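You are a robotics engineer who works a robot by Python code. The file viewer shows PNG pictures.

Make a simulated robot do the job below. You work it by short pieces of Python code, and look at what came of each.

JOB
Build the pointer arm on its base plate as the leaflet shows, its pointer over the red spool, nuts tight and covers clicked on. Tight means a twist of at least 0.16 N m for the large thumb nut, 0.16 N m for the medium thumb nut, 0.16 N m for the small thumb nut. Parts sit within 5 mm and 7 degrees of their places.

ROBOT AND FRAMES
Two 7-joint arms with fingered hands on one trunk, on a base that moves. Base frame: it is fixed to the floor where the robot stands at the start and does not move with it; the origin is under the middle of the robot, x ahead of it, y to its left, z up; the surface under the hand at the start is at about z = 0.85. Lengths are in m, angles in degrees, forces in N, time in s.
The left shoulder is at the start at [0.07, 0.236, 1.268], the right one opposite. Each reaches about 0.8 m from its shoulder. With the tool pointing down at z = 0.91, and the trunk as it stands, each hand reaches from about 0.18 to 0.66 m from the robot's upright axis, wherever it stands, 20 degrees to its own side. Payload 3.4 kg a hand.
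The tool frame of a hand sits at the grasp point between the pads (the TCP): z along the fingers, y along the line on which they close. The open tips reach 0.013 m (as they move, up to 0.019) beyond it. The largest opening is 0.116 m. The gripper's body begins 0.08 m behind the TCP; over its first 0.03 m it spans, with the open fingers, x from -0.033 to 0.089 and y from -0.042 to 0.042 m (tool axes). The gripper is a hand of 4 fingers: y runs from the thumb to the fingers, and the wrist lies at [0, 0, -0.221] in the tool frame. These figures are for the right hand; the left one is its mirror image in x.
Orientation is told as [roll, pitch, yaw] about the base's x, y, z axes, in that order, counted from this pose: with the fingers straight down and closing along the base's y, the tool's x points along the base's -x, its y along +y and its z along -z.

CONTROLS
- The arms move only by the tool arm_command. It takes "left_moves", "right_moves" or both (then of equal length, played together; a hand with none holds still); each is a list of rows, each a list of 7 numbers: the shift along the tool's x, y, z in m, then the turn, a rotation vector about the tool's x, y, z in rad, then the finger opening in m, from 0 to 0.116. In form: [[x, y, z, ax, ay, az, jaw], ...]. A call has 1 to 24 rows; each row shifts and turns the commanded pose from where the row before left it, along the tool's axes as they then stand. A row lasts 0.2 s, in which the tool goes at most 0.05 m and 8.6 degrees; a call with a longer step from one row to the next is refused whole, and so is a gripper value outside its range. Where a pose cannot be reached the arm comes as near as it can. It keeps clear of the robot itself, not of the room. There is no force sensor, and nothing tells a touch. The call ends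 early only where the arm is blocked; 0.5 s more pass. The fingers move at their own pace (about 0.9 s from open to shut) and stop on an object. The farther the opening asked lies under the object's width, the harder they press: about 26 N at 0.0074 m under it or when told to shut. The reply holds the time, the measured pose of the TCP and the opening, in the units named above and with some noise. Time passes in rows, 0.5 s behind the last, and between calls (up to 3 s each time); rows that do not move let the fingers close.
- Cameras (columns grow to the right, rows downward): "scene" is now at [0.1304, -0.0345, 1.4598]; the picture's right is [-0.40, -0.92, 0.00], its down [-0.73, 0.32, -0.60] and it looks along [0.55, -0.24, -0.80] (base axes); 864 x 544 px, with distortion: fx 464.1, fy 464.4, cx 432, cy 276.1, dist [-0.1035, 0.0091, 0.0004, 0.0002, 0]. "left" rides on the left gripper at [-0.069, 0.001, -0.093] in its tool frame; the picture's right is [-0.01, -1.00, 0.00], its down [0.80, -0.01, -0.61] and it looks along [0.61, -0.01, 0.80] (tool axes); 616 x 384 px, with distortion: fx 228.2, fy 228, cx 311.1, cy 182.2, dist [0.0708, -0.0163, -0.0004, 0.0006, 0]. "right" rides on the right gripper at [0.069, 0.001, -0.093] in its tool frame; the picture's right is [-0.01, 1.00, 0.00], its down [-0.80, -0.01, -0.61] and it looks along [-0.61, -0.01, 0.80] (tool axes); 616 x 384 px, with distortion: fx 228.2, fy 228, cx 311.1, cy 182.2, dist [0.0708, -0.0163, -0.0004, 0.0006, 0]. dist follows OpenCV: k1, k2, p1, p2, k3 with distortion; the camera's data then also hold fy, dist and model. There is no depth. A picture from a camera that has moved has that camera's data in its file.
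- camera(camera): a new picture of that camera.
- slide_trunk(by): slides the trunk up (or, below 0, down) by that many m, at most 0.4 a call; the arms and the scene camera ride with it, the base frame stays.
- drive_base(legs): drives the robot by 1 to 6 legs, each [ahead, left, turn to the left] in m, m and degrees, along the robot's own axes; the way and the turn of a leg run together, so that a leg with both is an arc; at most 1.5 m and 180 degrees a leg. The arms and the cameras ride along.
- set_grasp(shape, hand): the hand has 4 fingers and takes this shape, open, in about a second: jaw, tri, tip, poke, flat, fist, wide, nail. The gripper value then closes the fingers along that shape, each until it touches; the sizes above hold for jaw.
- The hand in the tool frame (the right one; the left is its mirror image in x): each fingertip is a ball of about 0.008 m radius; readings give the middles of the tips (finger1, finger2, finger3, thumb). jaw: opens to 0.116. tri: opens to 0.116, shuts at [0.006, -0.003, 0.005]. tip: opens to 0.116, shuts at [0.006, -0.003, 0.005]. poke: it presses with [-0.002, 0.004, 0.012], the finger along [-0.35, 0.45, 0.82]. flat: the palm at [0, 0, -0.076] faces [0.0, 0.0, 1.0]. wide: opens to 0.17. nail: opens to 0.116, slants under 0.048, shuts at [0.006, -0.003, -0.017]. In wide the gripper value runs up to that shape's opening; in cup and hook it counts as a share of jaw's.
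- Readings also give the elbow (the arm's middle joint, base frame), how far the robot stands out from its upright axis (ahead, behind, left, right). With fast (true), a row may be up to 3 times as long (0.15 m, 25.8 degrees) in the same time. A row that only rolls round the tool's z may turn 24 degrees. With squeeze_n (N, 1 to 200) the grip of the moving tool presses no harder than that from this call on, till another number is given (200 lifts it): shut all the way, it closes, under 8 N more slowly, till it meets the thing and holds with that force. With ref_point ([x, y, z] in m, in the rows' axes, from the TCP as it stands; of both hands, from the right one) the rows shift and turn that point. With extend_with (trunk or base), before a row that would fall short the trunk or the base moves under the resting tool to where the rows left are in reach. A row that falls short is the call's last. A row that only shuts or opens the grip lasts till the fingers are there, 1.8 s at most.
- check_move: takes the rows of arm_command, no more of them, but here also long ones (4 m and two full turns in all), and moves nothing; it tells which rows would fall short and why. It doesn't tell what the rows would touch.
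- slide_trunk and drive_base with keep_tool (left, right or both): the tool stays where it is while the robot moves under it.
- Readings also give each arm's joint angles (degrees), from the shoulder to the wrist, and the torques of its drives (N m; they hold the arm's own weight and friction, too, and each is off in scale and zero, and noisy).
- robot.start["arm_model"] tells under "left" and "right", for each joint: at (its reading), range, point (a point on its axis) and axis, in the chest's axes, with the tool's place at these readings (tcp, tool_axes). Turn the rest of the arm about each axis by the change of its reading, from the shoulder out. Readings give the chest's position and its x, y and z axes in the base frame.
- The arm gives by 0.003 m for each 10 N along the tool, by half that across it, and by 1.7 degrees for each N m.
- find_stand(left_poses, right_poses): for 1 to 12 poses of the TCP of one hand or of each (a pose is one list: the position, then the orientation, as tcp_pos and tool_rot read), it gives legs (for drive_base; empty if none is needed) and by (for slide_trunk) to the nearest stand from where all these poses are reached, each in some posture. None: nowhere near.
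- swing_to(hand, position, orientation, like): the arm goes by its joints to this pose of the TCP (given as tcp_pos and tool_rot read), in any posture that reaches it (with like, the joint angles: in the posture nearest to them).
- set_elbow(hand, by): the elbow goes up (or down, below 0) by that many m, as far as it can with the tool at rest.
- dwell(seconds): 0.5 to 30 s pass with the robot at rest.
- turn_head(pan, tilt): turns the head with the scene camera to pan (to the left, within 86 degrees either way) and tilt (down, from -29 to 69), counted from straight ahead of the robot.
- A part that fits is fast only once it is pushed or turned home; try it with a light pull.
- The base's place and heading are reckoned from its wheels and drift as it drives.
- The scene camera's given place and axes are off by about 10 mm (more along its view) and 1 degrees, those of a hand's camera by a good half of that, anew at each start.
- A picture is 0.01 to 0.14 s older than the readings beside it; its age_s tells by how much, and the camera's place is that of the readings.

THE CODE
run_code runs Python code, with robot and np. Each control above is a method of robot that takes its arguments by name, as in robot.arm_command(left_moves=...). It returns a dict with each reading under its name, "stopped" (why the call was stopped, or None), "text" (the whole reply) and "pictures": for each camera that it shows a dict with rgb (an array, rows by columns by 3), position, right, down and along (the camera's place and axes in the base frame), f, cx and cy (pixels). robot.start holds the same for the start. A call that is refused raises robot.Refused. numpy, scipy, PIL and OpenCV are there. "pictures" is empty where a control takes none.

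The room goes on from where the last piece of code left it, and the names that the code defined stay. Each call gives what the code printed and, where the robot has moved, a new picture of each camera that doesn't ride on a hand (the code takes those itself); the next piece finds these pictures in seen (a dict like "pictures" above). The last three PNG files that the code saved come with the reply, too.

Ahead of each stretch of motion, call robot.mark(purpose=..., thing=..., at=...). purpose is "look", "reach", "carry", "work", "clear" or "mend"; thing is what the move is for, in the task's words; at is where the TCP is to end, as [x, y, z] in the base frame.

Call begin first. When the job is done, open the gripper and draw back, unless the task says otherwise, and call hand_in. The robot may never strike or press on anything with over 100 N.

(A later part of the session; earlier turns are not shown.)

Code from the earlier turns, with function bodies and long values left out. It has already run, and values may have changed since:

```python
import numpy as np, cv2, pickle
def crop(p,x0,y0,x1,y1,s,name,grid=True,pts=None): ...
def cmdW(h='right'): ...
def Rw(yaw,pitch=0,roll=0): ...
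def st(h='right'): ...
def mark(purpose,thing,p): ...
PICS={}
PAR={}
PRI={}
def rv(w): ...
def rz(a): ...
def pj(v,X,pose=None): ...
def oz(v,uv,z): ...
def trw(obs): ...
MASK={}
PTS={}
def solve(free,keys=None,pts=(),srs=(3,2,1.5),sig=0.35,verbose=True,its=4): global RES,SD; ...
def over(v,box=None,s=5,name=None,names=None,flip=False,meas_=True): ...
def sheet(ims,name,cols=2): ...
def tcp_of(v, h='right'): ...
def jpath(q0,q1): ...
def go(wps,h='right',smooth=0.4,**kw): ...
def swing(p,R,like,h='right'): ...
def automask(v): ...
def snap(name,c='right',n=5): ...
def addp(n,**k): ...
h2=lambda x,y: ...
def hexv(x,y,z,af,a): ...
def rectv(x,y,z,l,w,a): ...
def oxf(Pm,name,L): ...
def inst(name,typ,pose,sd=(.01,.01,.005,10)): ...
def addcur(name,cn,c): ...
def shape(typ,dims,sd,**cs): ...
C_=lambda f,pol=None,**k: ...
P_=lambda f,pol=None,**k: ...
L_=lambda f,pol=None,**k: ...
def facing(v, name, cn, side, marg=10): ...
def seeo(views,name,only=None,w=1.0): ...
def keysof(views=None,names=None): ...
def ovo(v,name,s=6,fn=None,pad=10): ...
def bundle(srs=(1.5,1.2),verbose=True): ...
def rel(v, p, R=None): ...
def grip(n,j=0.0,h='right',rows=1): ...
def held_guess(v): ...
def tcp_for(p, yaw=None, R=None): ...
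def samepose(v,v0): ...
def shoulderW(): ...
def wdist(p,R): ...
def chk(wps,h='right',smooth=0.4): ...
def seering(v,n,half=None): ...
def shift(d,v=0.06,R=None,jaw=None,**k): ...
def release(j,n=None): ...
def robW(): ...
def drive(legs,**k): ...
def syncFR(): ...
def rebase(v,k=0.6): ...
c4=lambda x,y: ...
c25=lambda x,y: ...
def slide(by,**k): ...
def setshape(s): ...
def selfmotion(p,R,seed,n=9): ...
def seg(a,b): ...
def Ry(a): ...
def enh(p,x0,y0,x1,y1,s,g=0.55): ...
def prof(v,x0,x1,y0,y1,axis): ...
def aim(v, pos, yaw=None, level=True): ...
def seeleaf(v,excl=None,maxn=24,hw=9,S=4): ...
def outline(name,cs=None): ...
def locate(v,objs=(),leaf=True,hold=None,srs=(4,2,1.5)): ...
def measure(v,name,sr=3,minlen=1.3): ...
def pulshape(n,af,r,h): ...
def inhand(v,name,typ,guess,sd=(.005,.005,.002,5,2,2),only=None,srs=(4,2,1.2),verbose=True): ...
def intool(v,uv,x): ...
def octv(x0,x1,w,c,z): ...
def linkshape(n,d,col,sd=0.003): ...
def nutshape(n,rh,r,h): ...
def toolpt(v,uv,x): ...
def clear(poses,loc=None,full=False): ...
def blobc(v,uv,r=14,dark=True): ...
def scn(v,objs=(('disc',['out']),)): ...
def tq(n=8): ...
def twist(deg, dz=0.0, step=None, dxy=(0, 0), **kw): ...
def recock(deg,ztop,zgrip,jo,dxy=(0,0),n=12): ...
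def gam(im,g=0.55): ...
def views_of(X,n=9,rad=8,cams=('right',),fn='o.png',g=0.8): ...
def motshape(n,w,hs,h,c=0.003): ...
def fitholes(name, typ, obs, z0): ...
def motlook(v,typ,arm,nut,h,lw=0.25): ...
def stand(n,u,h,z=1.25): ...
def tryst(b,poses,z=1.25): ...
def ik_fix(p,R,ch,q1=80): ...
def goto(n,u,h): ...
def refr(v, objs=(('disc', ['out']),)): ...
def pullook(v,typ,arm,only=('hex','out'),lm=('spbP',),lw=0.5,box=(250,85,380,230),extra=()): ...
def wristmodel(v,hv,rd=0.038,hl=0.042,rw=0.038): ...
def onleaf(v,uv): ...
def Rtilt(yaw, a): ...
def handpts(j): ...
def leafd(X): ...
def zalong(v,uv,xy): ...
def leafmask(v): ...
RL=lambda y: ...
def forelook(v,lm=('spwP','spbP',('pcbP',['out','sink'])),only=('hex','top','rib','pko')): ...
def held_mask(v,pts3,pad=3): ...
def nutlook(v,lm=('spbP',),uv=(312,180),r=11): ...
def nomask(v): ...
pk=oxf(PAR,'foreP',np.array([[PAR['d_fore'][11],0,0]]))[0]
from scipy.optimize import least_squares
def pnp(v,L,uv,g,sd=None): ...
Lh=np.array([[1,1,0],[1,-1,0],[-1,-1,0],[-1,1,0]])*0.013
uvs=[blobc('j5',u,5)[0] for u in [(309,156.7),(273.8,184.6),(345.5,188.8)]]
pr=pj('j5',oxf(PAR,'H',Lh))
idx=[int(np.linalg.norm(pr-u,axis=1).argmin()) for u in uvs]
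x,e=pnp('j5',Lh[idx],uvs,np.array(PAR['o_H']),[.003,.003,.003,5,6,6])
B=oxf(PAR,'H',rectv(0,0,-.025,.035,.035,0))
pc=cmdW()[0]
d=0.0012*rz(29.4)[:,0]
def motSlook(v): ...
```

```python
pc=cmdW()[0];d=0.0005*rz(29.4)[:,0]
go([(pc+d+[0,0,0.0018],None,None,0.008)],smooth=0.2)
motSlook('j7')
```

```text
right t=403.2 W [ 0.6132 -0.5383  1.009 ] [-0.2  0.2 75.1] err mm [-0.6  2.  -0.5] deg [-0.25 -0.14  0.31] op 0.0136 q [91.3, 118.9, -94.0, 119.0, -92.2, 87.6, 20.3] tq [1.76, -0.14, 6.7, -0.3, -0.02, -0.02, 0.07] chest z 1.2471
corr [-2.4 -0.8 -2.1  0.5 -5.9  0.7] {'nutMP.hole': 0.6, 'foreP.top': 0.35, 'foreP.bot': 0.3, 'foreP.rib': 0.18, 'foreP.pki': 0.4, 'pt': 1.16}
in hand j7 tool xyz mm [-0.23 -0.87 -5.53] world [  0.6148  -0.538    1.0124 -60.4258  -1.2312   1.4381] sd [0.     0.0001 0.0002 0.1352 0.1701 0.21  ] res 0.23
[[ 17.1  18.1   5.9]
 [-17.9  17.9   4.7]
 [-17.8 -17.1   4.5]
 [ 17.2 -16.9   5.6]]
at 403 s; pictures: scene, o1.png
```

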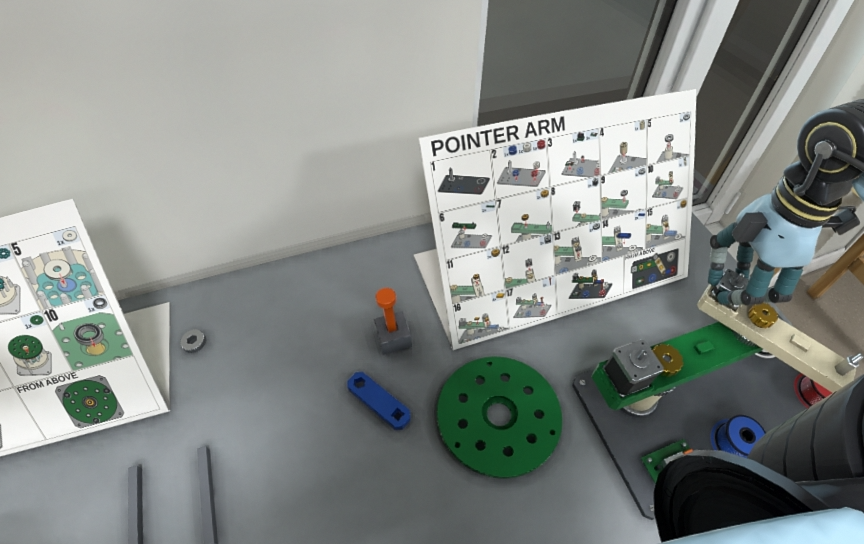

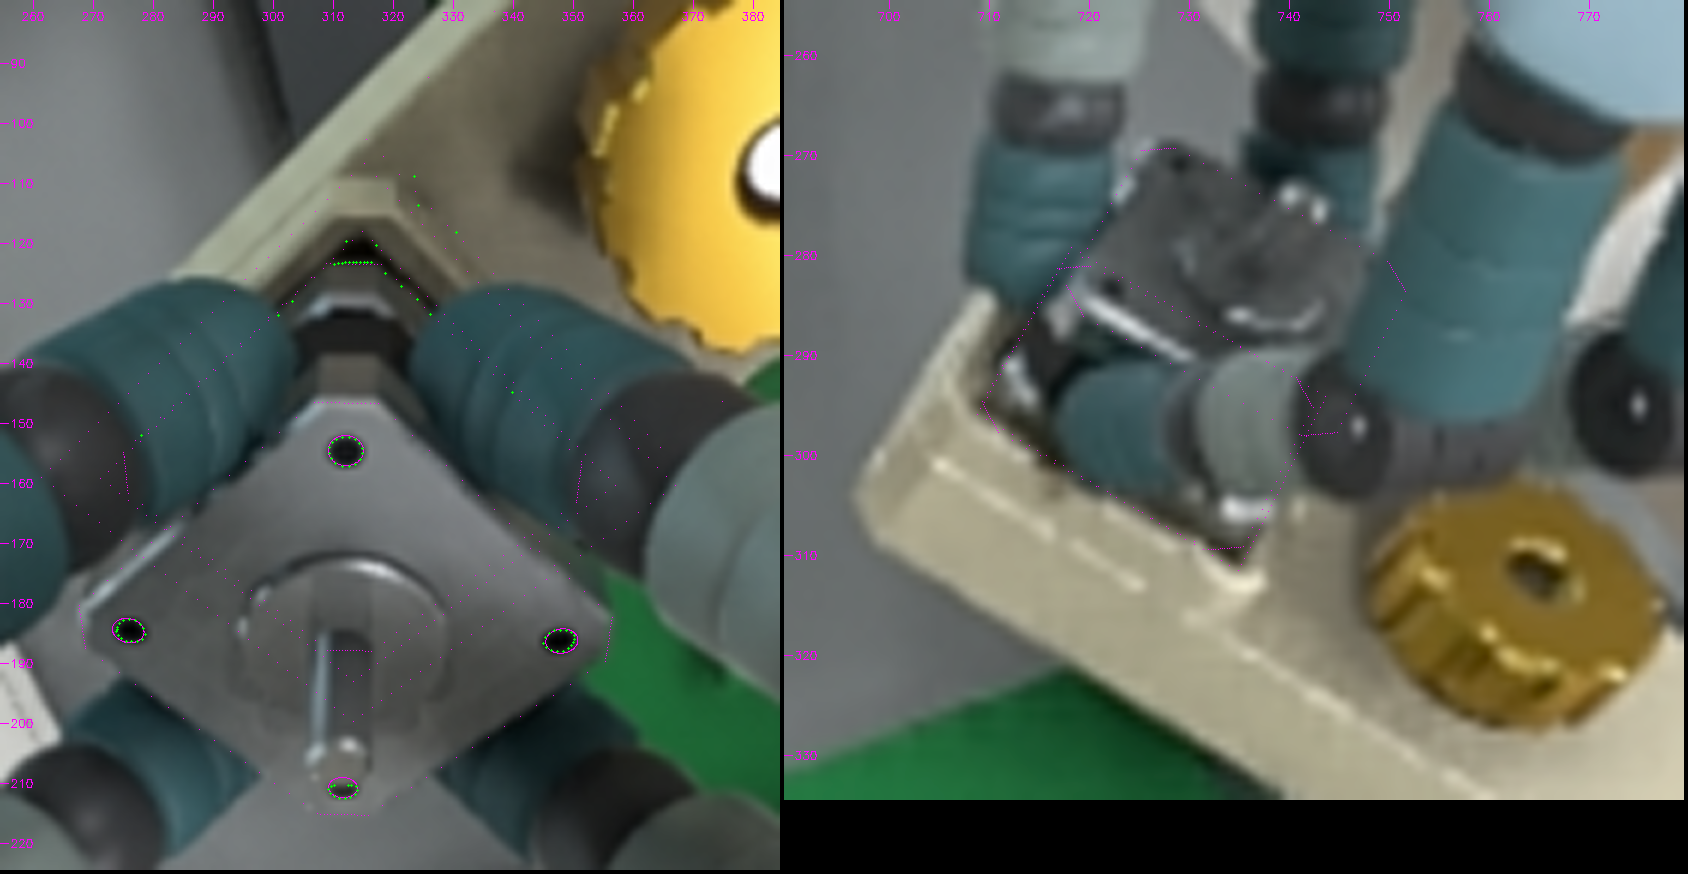

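```python
mark('carry','small motor',[pk[0],pk[1],1.003])
shift([0,0,-0.0065],0.015)
motSlook('j8')
```

```text
right t=404.7 W [ 0.6135 -0.5382  1.0035] [-0.2  0.1 75.1] err mm [-0.4  2.1  0.5] deg [-0.15 -0.16  0.31] op 0.013 q [90.8, 118.8, -94.8, 118.9, -92.5, 86.5, 20.4] tq [0.92, -0.67, 5.78, 0.06, 0.08, 0.09, 0.09] chest z 1.2472
corr [-2.2  0.5 -0.8  0.3 -4.7 -1.5] {'nutMP.hole': 0.47, 'foreP.top': 0.63, 'foreP.bot': 0.17, 'foreP.rib': 0.17, 'pt': 1.05}
in hand j8 tool xyz mm [-0.99 -0.72 -4.42] world [  0.6146  -0.5367   1.0057 -60.2508   0.0528   0.5564] sd [0.     0.0001 0.0002 0.1364 0.1753 0.2   ] res 0.24
[[ 16.   16.6  -1.4]
 [-19.   16.3  -1.7]
 [-18.8 -18.6  -1.5]
 [ 16.2 -18.4  -1.3]]
at 405 s; pictures: scene, o1.png
```

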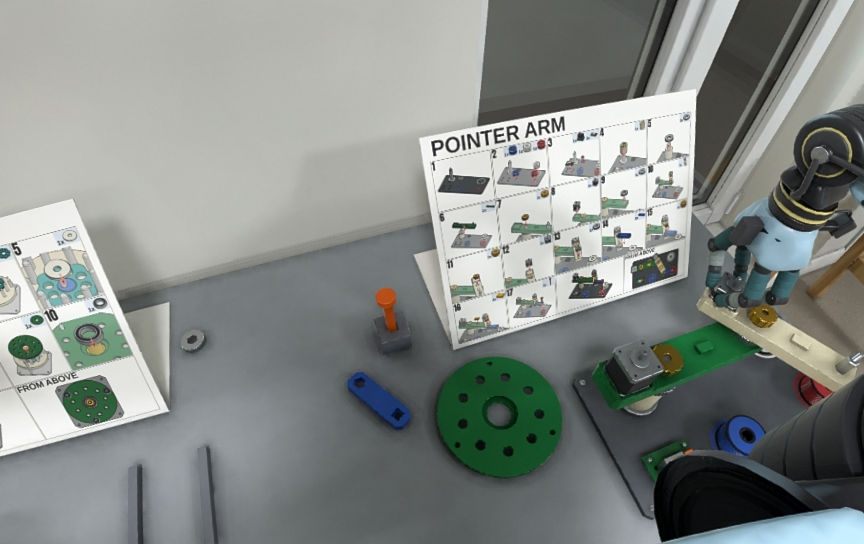

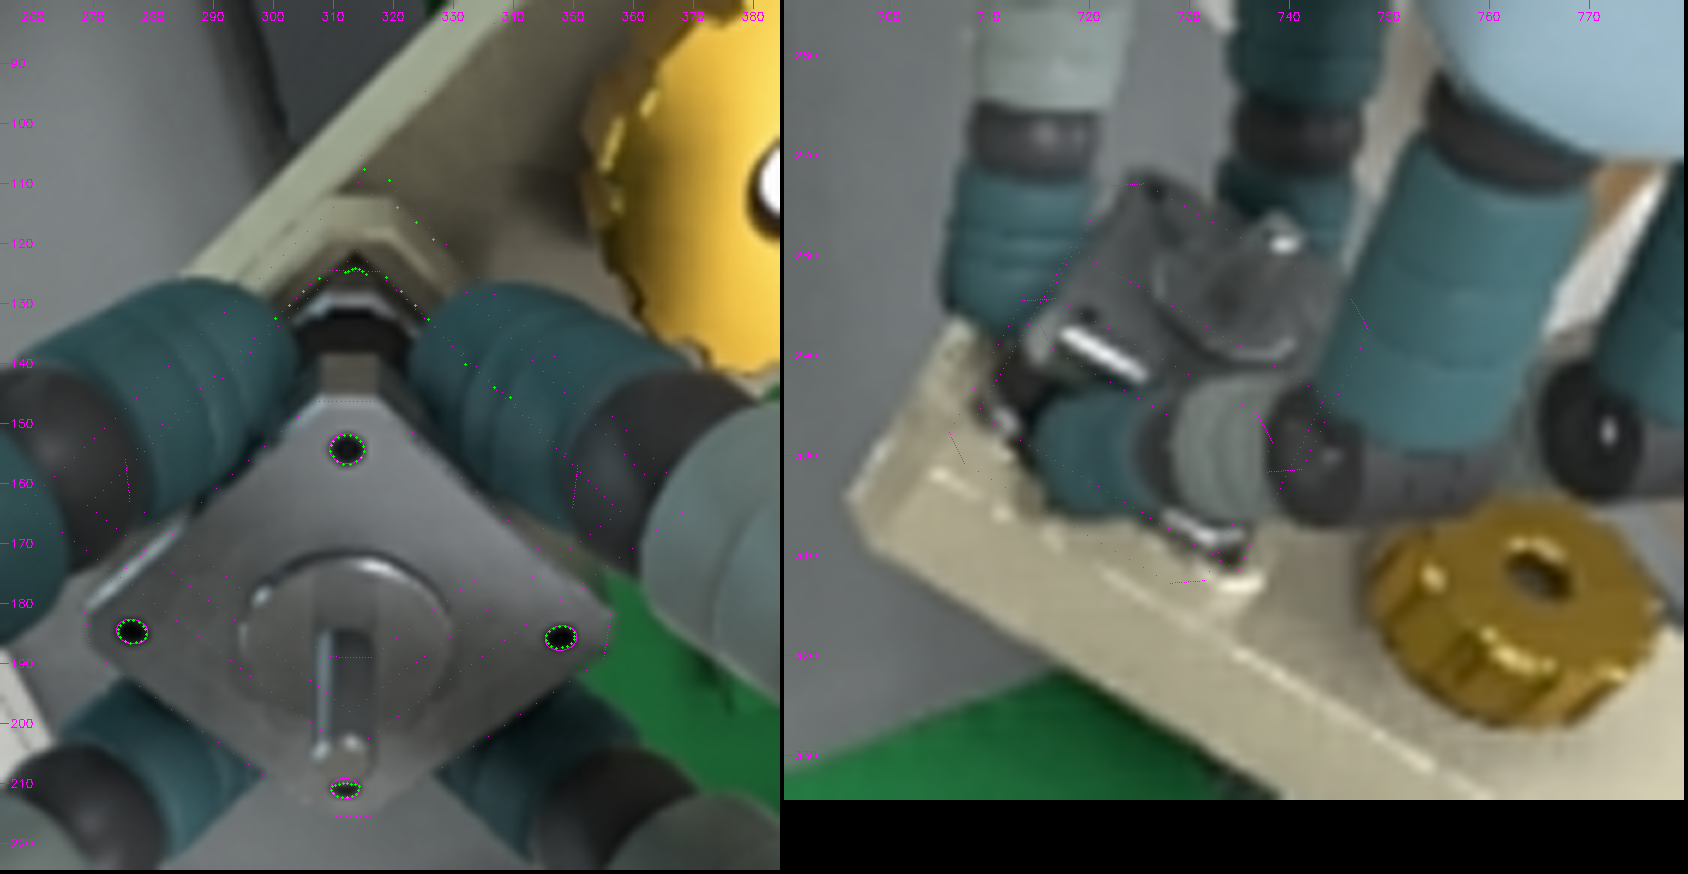

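```python
views_of([0.865,0.157,0.855],9,8,cams=('right','scene'),fn='p1.png')
sheet([crop(PICS['S25'],330,220,450,360,6,None),crop(PICS['S26'],130,220,270,370,6,None)],'o1.png')
```

```text
[(0.26, 'm3'), (0.279, 'r2'), (0.279, 'r3'), (0.313, 'r0'), (0.339, 'r1'), (0.34, 'v2'), (0.34, 'v3'), (0.362, 'w2'), (0.364, 'S25'), (0.369, 'S10'), (0.369, 'S17'), (0.369, 'S23'), (0.37, 'S11'), (0.37, 'S12'), (0.37, 'S13'), (0.37, 'S14'), (0.37, 'S15'), (0.37, 'S16'), (0.37, 'S18'), (0.37, 'S22'), (0.37, 'S24'), (0.371, 'S19'), (0.371, 'S20'), (0.371, 'S21'), (0.375, 'S5'), (0.377, 'S4'), (0.377, 'S33'), (0.379, 'S29'), (0.379, 'S31'), (0.379, 'S34'), (0.379, 'S35'), (0.38, 'S27'), (0.38, 'S32'), (0.381, 'S28'), (0.381, 'S30'), (0.391, 'S3'), (0.392, 'S2'), (0.393, 'S1'), (0.393, 'v1'), (0.397, 'S26'), (0.411, 'g4'), (0.416, 'g1'), (0.432, 'S6'), (0.452, 'w1'), (0.465, 'S9'), (0.467, 'S8'), (0.469, 'S7'), (0.476, 'S0'), (0.596, 'm1'), (0.727, 'R1')]
at 405 s; pictures: p1.png, o1.png
```

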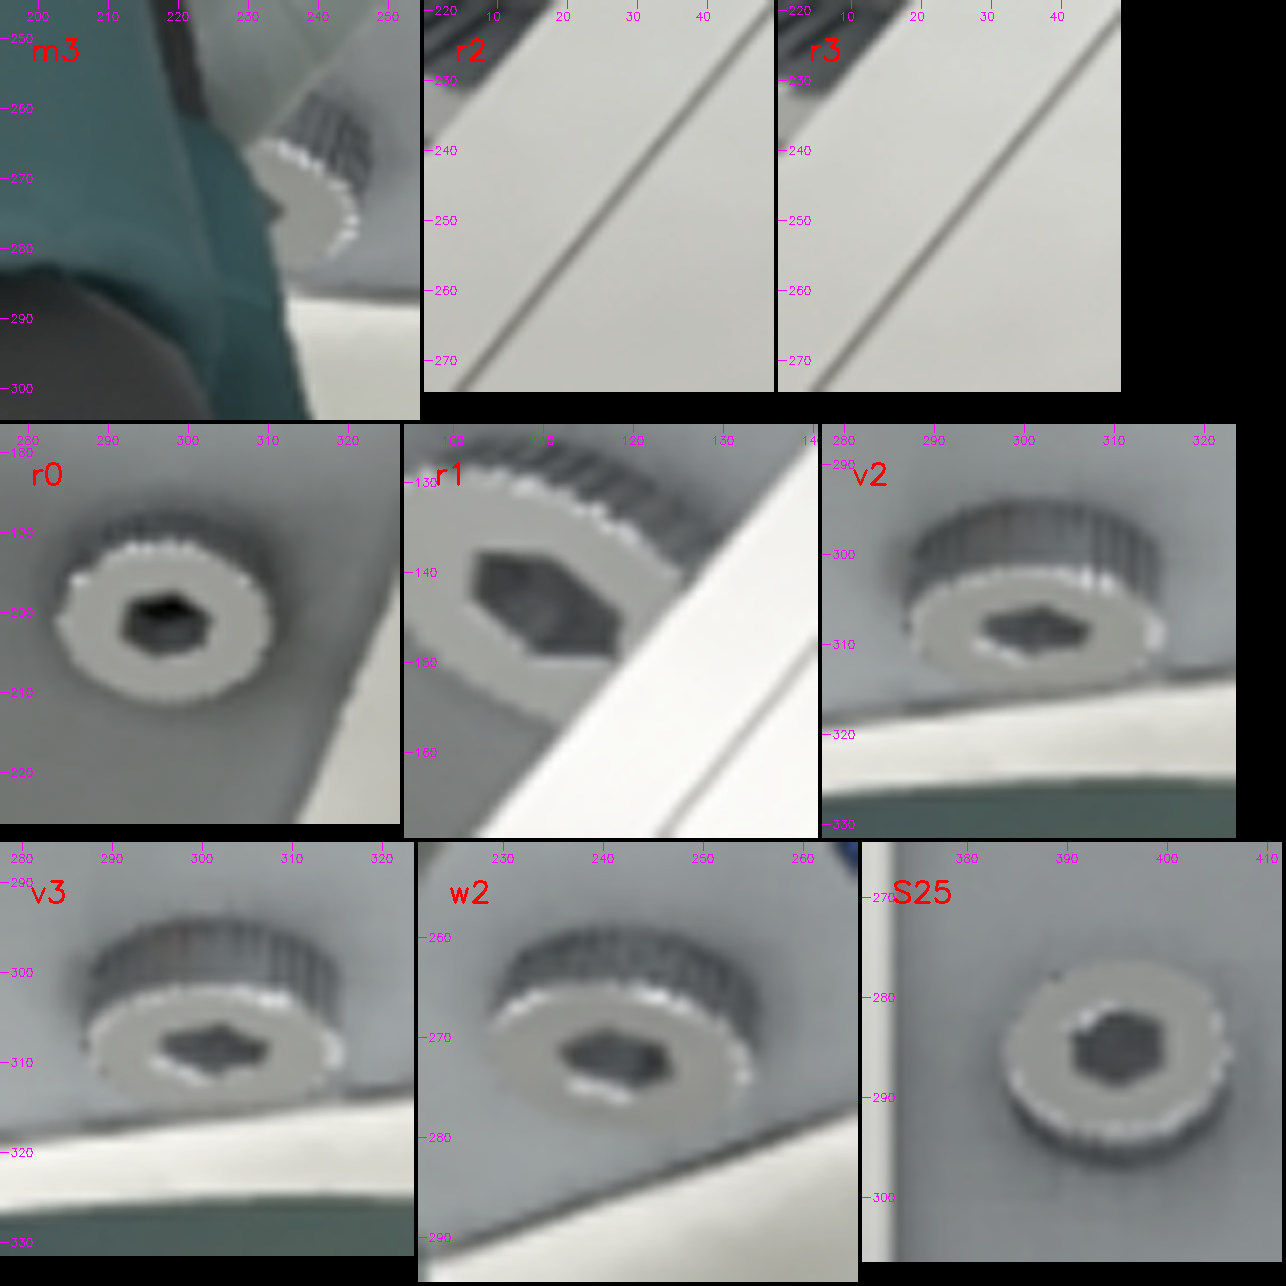

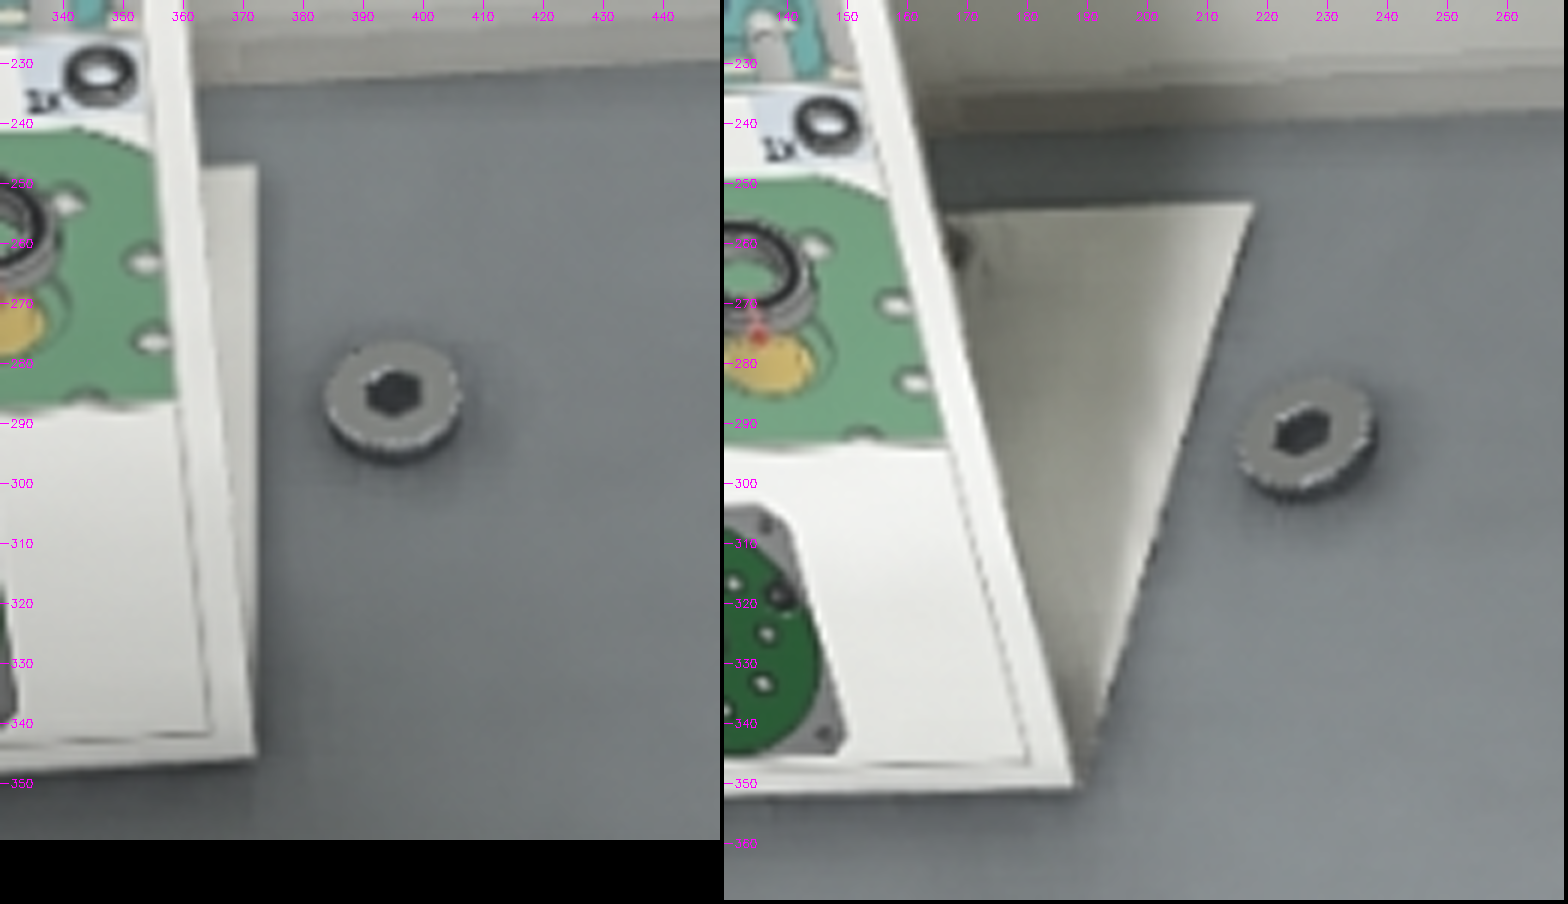

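```python
pulshape('pulS',0.0145,0.0175,0.0105)
c,e=trw([('S25',(395,285)),('r0',(297.2,201.7)),('v2',(301.3,308.8)),('w2',(241.3,272.3))]);print(c,e)
k=oz('r1',[(102.2,137.8),(118.5,149.7)],c[2]);k2=oz('S25',[(395,281),(395,289.3)],c[2]);print(k,k2)
a=np.degrees(np.arctan2(*(k2[0]-k2[1])[1::-1]));inst('pulS','pulS',[*c,a])
ks=seeo(['S25','S26','r0','v2','w2'],'pulS',['hex','out','foot'])+seeo('r1','pulS',['hex'])
solve(['o_pulS','d_pulS'],keys=ks,srs=(2,1.5,1.5))
sheet([ovo(v,'pulS',9) for v in ['S25','S26','r0','v2','w2','r1']],'o1.png',3)
print('flap',trw([('S25',(372.3,246.8)),('S26',(217.7,253.2))]),'front',trw([('S25',(372.3,345.7)),('S26',(188,350.5))]))
def corner(v,uv,r=6):
    g=cv2.cvtColor(PICS[v]['rgb'],cv2.COLOR_RGB2GRAY);return cv2.cornerSubPix(g,np.array([[uv]],np.float32),(3,3),(-1,-1),(3,30,.01))[0,0]
print('top',trw([('S25',corner('S25',(352,132))),('S26',corner('S26',(140,145))),('S34',corner('S34',(76,200)))]))
```

```text
[0.8632 0.1505 0.8579] [array([0.4, 0.1]), array([0.2, 0.1]), array([-0.3, -0.1]), array([0.3, 0.2])]
[[0.8589 0.1434 0.8579]
 [0.8653 0.1589 0.8579]] [[0.8714 0.1508 0.8579]
 [0.855  0.1514 0.8579]]
med|r| {'S25': 0.19, 'S26': 0.2, 'r0': 0.16, 'r1': 0.24, 'v2': 0.21, 'w2': 0.14}
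o_pulS [0.8631 0.1506 0.8582 0.3161] sd [0.0001 0.0001 0.0001 3.687 ]
d_pulS [0.014  0.0179 0.0096] sd [0.0002 0.0001 0.0002]
flap (array([0.9514, 0.1871, 0.8523]), [array([0. , 0.3]), array([-0. , -0.3])]) front (array([0.7586, 0.1882, 0.8547]), [array([-0. , -0.1]), array([-0. ,  0.1])])
top (array([0.9114, 0.1877, 1.1113]), [array([0.5, 0.7]), array([1.4, 0.8]), array([-2.5, -1.1])])
at 405 s; pictures: o1.png
```

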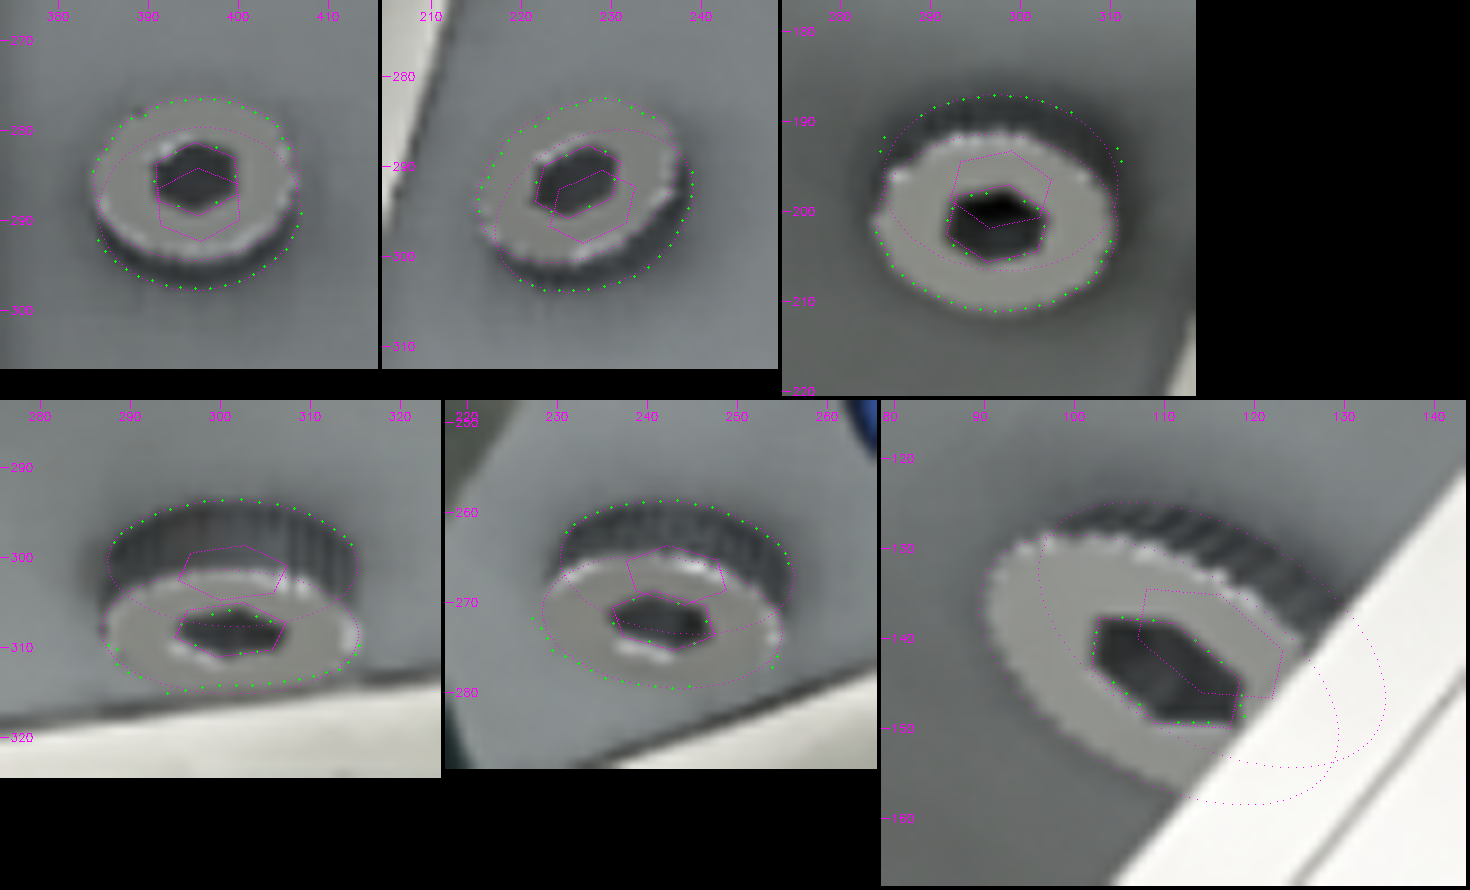

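```python
def boxpts(x0,x1,y,z0,z1):
    cs=np.array([[x,yy,z] for x in (x0,x1) for yy in (-y,y) for z in (z0,z1)]);E=[]
    for i in range(8):
        for j in range(i):
            if (cs[i]!=cs[j]).sum()==1:E.append(np.linspace(cs[i],cs[j],12))
    return np.concatenate(E)
def toolover(v,hv,X,s=6,pad=22):
    t,R=tcp_of(hv);uv=pj(v,X@R.T+t);return gam(crop(PICS[v],*(uv.min(0)-pad),*(uv.max(0)+pad),s,None,pts=uv),.7)
BX=boxpts(-.033,-.052,.009,-.115,-.145)
sheet([toolover(v,h,BX) for v,h in [('S22','m2'),('S23','m4'),('S14','a1'),('S35','j8'),('S17','n1'),('S32','k19')]],'o1.png',3)
```

```text
at 405 s; pictures: o1.png
```

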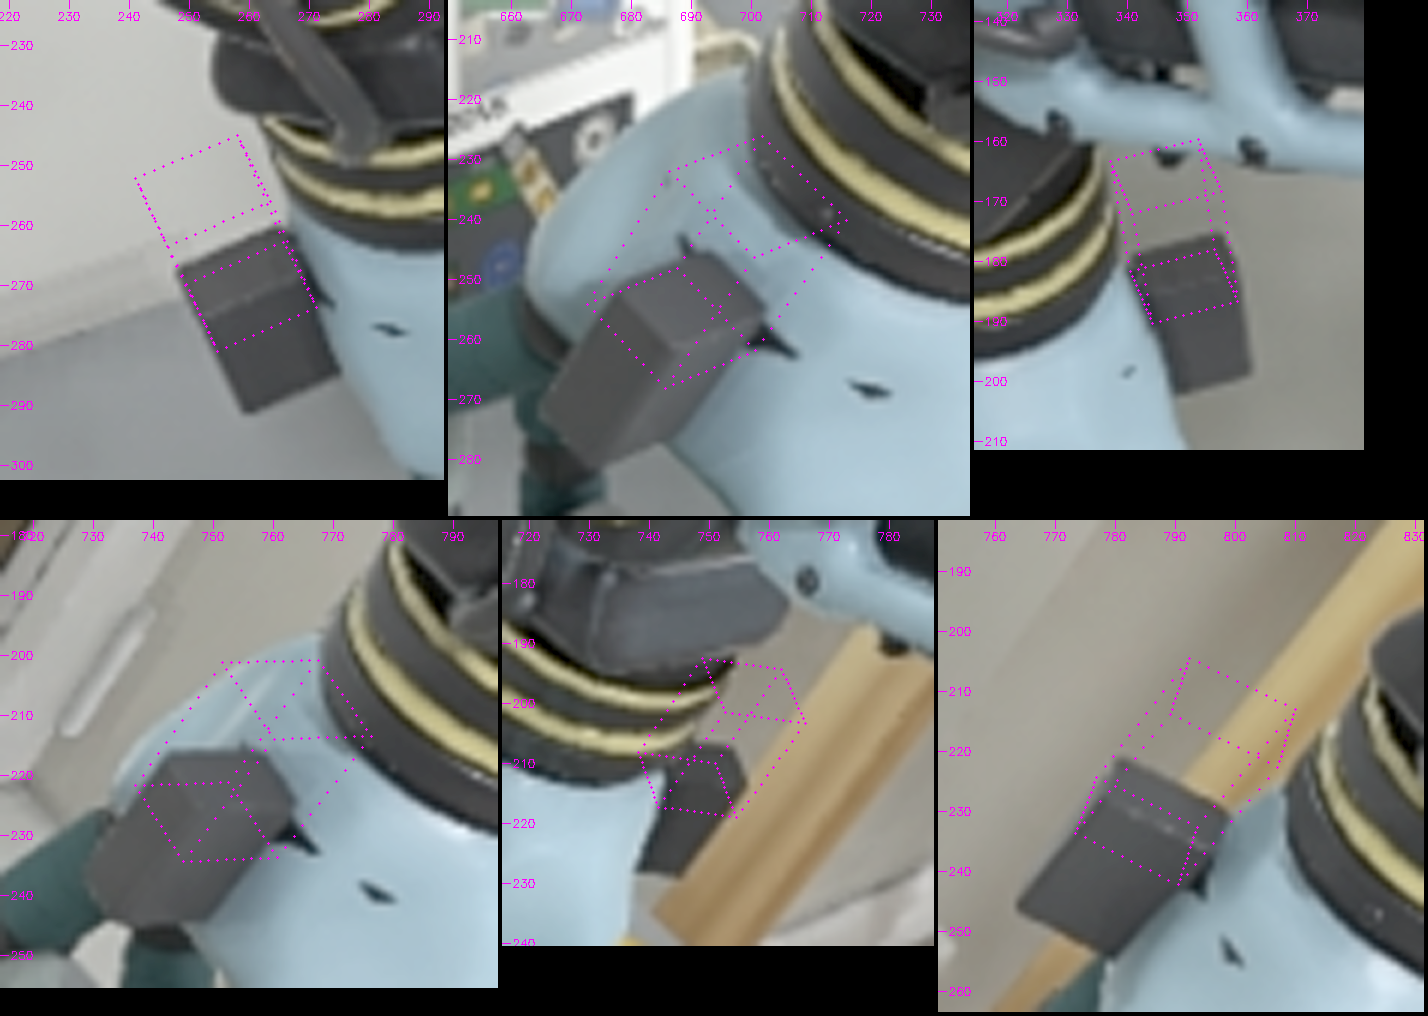

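```python
wp=oxf(PAR,'foreP',np.array([[PAR['d_fore'][3],0,0]]))[0];A2=(0.295,0.07,16)
tryst(A2,[('pulS',[0.863,0.151,0.863],90),('wrist',[wp[0],wp[1],0.995],59),('wristH',[wp[0],wp[1],1.045],59),('link',[0.686,-0.09,0.865],30),('linkP',[0.476,-0.65,1.005],90),('nutS',[0.572,0.287,0.863],200),('nutP',[wp[0],wp[1],1.02],200)])
p0=cmdW()[0]
mark('clear','small motor',p0+[0,0,.06])
release(0.026)
go([(p0+[0,0,0.04],None,None,0.12),(p0+[0.005,0.04,0.065],Rw(78),0.04,0.15)])
snap('j9');scn('S36')
mark('reach','small pulley',[0.863,0.151,0.863])
goto(*A2);refr('S37')
gam(crop(PICS['S36'],600,240,864,420,5,'o1.png'));
```

```text
stand (0.295, 0.07, 16) S [ 0.426 -0.136  1.25 ]
  pulS     d 0.549 hor 0.523 az   17 [  72.   10.  -90.   49. -102.   76.   57.] e 0.0000
  wrist    d 0.483 hor 0.482 az -100 [ 78. 140. -99.  79. -77.  75. -17.] e 0.0000
  wristH   d 0.482 hor 0.482 az -100 [ 80. 142. -90.  79. -81.  86. -16.] e 0.0000
  link     d 0.311 hor 0.265 az   -6 [  67.   73.  -99.  127. -115.   69.  135.] e 0.0000
  linkP    d 0.517 hor 0.516 az -100 [ 80. 134. -98.  65. -77.  79. -54.] e 0.0000
  nutS     d 0.477 hor 0.448 az   55 [  65.   -8.  -97.   81. -114.   83.   -2.] e 0.0000
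  nutP     d 0.482 hor 0.482 az -100 [  81.  141.  -94.   79.  -81.   82. -157.] e 0.0000
right t=407.9 W [ 0.6183 -0.4972  1.0668] [-0.7  0.1 78.3] err mm [-0.6  3.1 -1.2] deg [-0.24 -0.66  0.28] op 0.0394 q [93.9, 117.1, -84.8, 125.3, -86.7, 97.6, 25.3] tq [2.01, -0.54, 5.73, -0.75, 0.11, -0.02, 0.06] chest z 1.2493
(array([0.2965, 0.0729]), np.float64(15.976511787671614))
right t=409.9 W [ 0.6924 -0.3134  1.0664] [-0.4  0.2 89.2] err mm [-2.9 -2.1 -1.6] deg [-0.21 -0.4   0.28] op 0.0395 q [93.8, 116.9, -84.8, 125.2, -86.8, 97.7, 25.3] tq [1.65, -0.53, 5.81, -0.7, 0.09, 0.06, 0.06] chest z 1.248
frame [ 0.0001 -0.0023  0.1472] [0.001  0.0013 0.0908] leaf 11 v [-0.  -0.   0.  -0.1 -0.2  0. ] {'disc.out': 0.06, 'pt': 0.05}
(array([0.2964, 0.0714]), np.float64(16.123689445363237))
at 410 s; pictures: scene, o1.png
```

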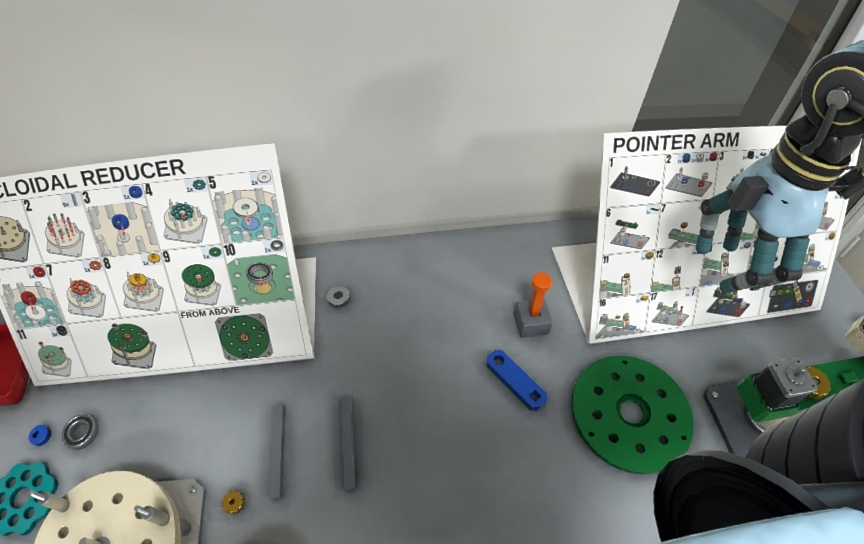

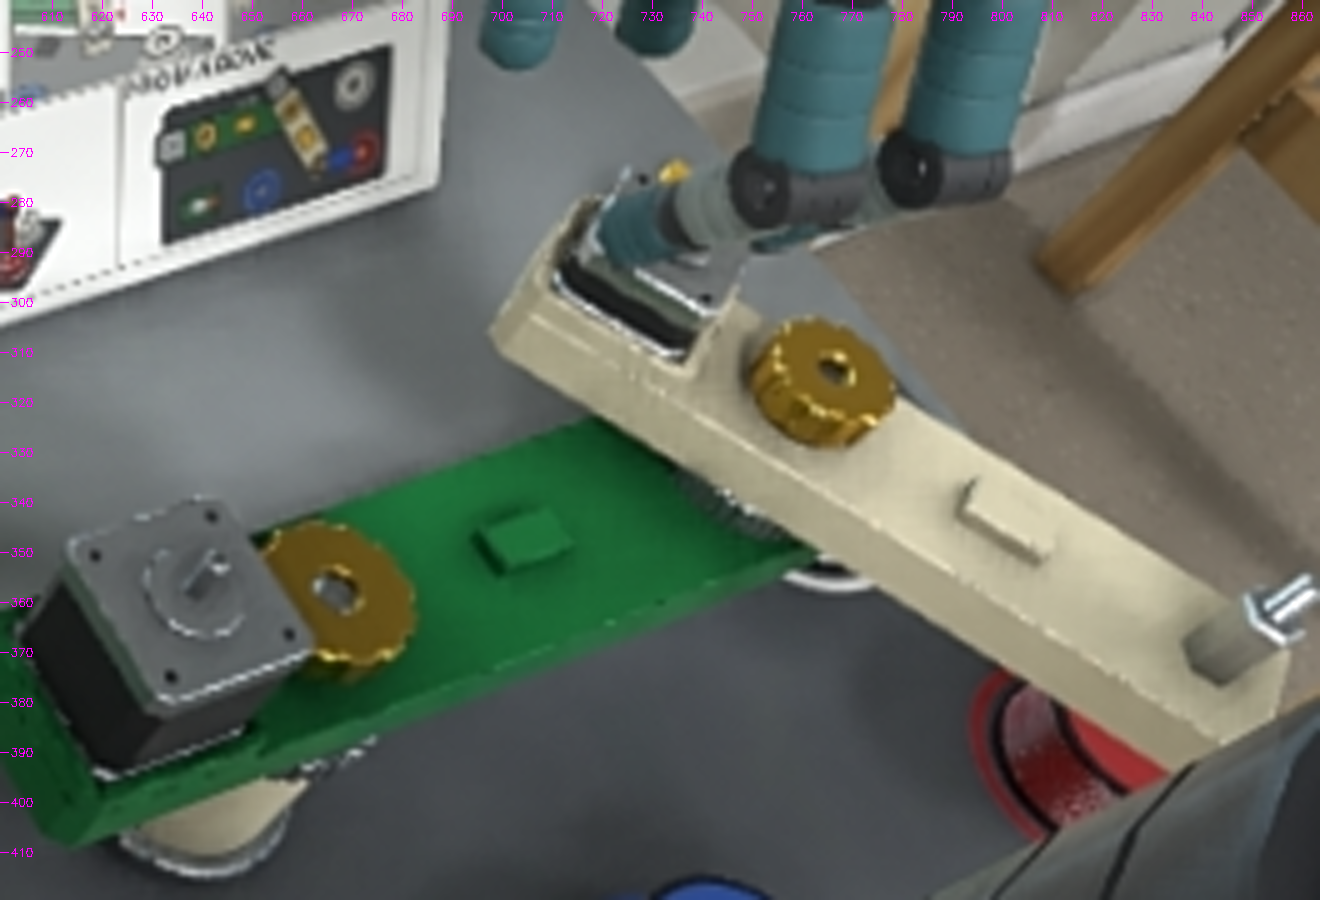

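```python
import inspect
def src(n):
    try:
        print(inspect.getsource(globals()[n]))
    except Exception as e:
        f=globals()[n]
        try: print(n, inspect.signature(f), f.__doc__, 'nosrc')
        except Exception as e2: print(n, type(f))
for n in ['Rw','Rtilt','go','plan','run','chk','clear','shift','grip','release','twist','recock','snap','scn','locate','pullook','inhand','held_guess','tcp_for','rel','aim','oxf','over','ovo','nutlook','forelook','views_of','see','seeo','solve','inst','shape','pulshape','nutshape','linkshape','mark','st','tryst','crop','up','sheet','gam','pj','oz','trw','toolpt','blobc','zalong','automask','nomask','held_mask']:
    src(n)
st()
```

```text
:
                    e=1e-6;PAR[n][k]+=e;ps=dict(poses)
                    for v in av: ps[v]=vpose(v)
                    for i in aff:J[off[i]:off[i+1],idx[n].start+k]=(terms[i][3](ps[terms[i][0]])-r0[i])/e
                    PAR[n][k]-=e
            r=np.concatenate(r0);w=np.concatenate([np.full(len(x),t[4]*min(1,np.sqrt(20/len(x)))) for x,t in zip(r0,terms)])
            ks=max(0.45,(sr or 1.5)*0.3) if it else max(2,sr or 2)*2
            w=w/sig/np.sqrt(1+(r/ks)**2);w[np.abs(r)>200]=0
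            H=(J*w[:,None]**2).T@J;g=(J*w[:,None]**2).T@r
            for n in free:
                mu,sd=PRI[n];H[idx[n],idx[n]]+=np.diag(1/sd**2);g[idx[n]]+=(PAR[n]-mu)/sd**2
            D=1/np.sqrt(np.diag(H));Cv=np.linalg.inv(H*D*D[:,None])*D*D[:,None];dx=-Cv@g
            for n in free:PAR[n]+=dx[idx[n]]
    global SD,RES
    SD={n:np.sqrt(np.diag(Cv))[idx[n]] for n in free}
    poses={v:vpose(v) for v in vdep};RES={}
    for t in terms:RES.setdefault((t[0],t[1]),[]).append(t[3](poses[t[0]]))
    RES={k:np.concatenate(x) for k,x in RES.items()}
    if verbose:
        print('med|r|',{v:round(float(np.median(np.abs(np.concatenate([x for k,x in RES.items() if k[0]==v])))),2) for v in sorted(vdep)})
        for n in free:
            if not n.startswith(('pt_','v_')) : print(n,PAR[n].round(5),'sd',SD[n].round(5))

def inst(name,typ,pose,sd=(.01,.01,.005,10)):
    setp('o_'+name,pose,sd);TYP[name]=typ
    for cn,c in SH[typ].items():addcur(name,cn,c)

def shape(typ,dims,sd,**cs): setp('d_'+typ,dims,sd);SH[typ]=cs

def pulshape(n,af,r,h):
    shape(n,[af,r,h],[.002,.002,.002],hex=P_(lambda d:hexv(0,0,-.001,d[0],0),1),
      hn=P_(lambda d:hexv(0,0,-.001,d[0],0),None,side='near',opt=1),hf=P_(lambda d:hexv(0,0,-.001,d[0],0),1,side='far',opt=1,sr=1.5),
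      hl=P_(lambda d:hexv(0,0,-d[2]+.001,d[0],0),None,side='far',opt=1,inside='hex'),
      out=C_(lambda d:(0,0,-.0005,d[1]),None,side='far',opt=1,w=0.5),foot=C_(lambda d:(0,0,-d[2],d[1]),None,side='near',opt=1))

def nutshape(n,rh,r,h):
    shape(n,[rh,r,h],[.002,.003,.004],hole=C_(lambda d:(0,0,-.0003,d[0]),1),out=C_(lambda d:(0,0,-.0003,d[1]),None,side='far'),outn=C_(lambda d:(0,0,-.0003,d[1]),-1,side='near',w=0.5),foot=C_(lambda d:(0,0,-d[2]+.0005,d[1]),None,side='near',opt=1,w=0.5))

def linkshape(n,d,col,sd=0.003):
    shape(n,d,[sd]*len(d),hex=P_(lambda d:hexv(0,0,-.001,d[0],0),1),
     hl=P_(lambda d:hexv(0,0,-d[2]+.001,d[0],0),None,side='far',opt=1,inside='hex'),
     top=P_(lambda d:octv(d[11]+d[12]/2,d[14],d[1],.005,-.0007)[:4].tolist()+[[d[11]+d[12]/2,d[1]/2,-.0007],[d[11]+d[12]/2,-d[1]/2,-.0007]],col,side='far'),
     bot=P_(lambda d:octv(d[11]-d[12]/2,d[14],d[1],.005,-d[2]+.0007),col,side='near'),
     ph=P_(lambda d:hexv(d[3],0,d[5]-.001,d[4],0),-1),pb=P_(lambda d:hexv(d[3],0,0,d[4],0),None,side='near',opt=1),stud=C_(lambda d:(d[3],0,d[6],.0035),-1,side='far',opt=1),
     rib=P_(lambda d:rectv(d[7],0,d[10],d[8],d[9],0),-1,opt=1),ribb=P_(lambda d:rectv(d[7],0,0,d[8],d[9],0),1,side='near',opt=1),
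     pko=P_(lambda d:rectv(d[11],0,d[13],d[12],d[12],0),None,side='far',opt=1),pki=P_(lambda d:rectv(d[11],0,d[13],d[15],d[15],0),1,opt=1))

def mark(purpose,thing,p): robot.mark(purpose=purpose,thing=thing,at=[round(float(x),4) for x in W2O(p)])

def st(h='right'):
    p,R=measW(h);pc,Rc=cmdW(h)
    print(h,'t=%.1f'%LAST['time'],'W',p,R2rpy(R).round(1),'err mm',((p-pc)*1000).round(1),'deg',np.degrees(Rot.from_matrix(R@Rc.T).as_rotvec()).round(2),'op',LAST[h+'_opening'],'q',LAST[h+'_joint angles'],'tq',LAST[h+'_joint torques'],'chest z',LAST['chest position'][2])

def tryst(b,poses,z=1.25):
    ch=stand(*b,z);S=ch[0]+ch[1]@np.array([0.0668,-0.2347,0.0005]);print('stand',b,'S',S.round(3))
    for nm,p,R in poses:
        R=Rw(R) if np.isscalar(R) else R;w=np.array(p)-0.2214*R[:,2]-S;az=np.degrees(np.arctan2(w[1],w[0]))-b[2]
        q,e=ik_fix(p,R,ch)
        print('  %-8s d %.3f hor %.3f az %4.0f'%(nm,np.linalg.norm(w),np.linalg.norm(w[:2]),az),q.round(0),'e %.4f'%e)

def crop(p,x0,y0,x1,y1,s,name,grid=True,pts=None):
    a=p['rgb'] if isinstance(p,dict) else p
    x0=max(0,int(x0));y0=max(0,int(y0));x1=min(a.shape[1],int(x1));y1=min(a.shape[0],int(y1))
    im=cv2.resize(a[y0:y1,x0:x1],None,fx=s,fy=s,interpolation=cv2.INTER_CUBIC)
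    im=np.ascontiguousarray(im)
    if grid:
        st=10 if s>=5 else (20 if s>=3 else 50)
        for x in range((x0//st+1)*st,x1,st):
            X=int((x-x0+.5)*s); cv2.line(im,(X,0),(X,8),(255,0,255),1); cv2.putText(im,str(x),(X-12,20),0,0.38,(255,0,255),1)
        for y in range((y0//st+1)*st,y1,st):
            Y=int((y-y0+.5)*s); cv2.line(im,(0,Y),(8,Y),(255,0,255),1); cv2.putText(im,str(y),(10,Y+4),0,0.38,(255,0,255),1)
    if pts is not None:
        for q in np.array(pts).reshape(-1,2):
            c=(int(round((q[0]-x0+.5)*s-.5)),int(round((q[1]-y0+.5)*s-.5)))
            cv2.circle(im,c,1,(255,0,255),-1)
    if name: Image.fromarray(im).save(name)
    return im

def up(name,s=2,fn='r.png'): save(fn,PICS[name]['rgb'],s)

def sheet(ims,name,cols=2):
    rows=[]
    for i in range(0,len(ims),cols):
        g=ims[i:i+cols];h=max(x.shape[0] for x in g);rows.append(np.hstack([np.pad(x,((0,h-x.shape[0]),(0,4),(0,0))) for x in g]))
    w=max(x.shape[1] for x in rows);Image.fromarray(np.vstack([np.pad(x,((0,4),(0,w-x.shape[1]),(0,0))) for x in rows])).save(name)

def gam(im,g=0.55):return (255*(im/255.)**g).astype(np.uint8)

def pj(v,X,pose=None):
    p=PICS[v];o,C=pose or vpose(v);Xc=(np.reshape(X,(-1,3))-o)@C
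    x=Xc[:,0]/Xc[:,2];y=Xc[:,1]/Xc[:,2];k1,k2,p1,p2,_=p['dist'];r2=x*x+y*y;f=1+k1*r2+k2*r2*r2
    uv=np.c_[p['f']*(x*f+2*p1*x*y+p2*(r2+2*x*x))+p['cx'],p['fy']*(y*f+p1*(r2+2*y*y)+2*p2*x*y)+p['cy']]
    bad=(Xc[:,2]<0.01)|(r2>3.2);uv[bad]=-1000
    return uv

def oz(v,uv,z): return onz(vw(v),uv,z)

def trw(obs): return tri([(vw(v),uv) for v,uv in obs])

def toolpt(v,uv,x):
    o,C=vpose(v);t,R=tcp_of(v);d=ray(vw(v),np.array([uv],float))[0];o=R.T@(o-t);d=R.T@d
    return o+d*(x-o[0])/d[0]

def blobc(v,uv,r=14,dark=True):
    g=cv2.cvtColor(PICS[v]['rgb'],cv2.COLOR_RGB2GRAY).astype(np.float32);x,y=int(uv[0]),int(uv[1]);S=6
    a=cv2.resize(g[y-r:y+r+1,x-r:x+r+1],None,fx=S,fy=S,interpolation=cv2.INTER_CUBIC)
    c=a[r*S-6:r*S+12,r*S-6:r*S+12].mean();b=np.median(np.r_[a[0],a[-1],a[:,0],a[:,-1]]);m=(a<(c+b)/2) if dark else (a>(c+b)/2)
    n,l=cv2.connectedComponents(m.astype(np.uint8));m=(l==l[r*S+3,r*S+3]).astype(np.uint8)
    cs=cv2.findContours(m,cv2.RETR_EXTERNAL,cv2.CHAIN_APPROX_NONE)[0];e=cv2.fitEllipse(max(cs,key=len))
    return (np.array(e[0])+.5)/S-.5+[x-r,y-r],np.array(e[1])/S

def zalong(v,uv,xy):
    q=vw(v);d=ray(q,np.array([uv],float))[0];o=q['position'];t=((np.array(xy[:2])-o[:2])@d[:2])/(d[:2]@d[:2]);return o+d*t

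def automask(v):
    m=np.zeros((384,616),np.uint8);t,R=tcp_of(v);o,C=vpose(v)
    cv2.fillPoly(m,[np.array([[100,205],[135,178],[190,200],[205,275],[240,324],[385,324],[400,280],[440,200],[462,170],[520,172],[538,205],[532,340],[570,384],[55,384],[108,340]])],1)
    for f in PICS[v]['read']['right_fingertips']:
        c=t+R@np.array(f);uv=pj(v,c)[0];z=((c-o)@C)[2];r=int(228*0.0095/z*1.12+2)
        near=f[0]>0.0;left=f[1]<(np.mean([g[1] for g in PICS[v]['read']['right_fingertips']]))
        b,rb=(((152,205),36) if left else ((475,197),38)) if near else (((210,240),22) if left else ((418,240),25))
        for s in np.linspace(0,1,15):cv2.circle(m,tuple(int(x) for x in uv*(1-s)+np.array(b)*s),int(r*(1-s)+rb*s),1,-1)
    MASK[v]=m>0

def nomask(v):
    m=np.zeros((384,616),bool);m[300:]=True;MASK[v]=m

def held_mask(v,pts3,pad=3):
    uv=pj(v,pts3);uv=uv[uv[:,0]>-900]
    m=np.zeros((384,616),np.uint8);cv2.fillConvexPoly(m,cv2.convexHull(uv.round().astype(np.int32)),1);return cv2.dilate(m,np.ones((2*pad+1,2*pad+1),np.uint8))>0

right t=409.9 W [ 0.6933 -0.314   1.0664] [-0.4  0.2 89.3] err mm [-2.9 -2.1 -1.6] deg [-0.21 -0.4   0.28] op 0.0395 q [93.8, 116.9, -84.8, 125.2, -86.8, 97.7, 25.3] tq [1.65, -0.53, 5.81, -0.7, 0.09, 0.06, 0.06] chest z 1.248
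at 410 s; pictures: none, as the robot has not moved
```

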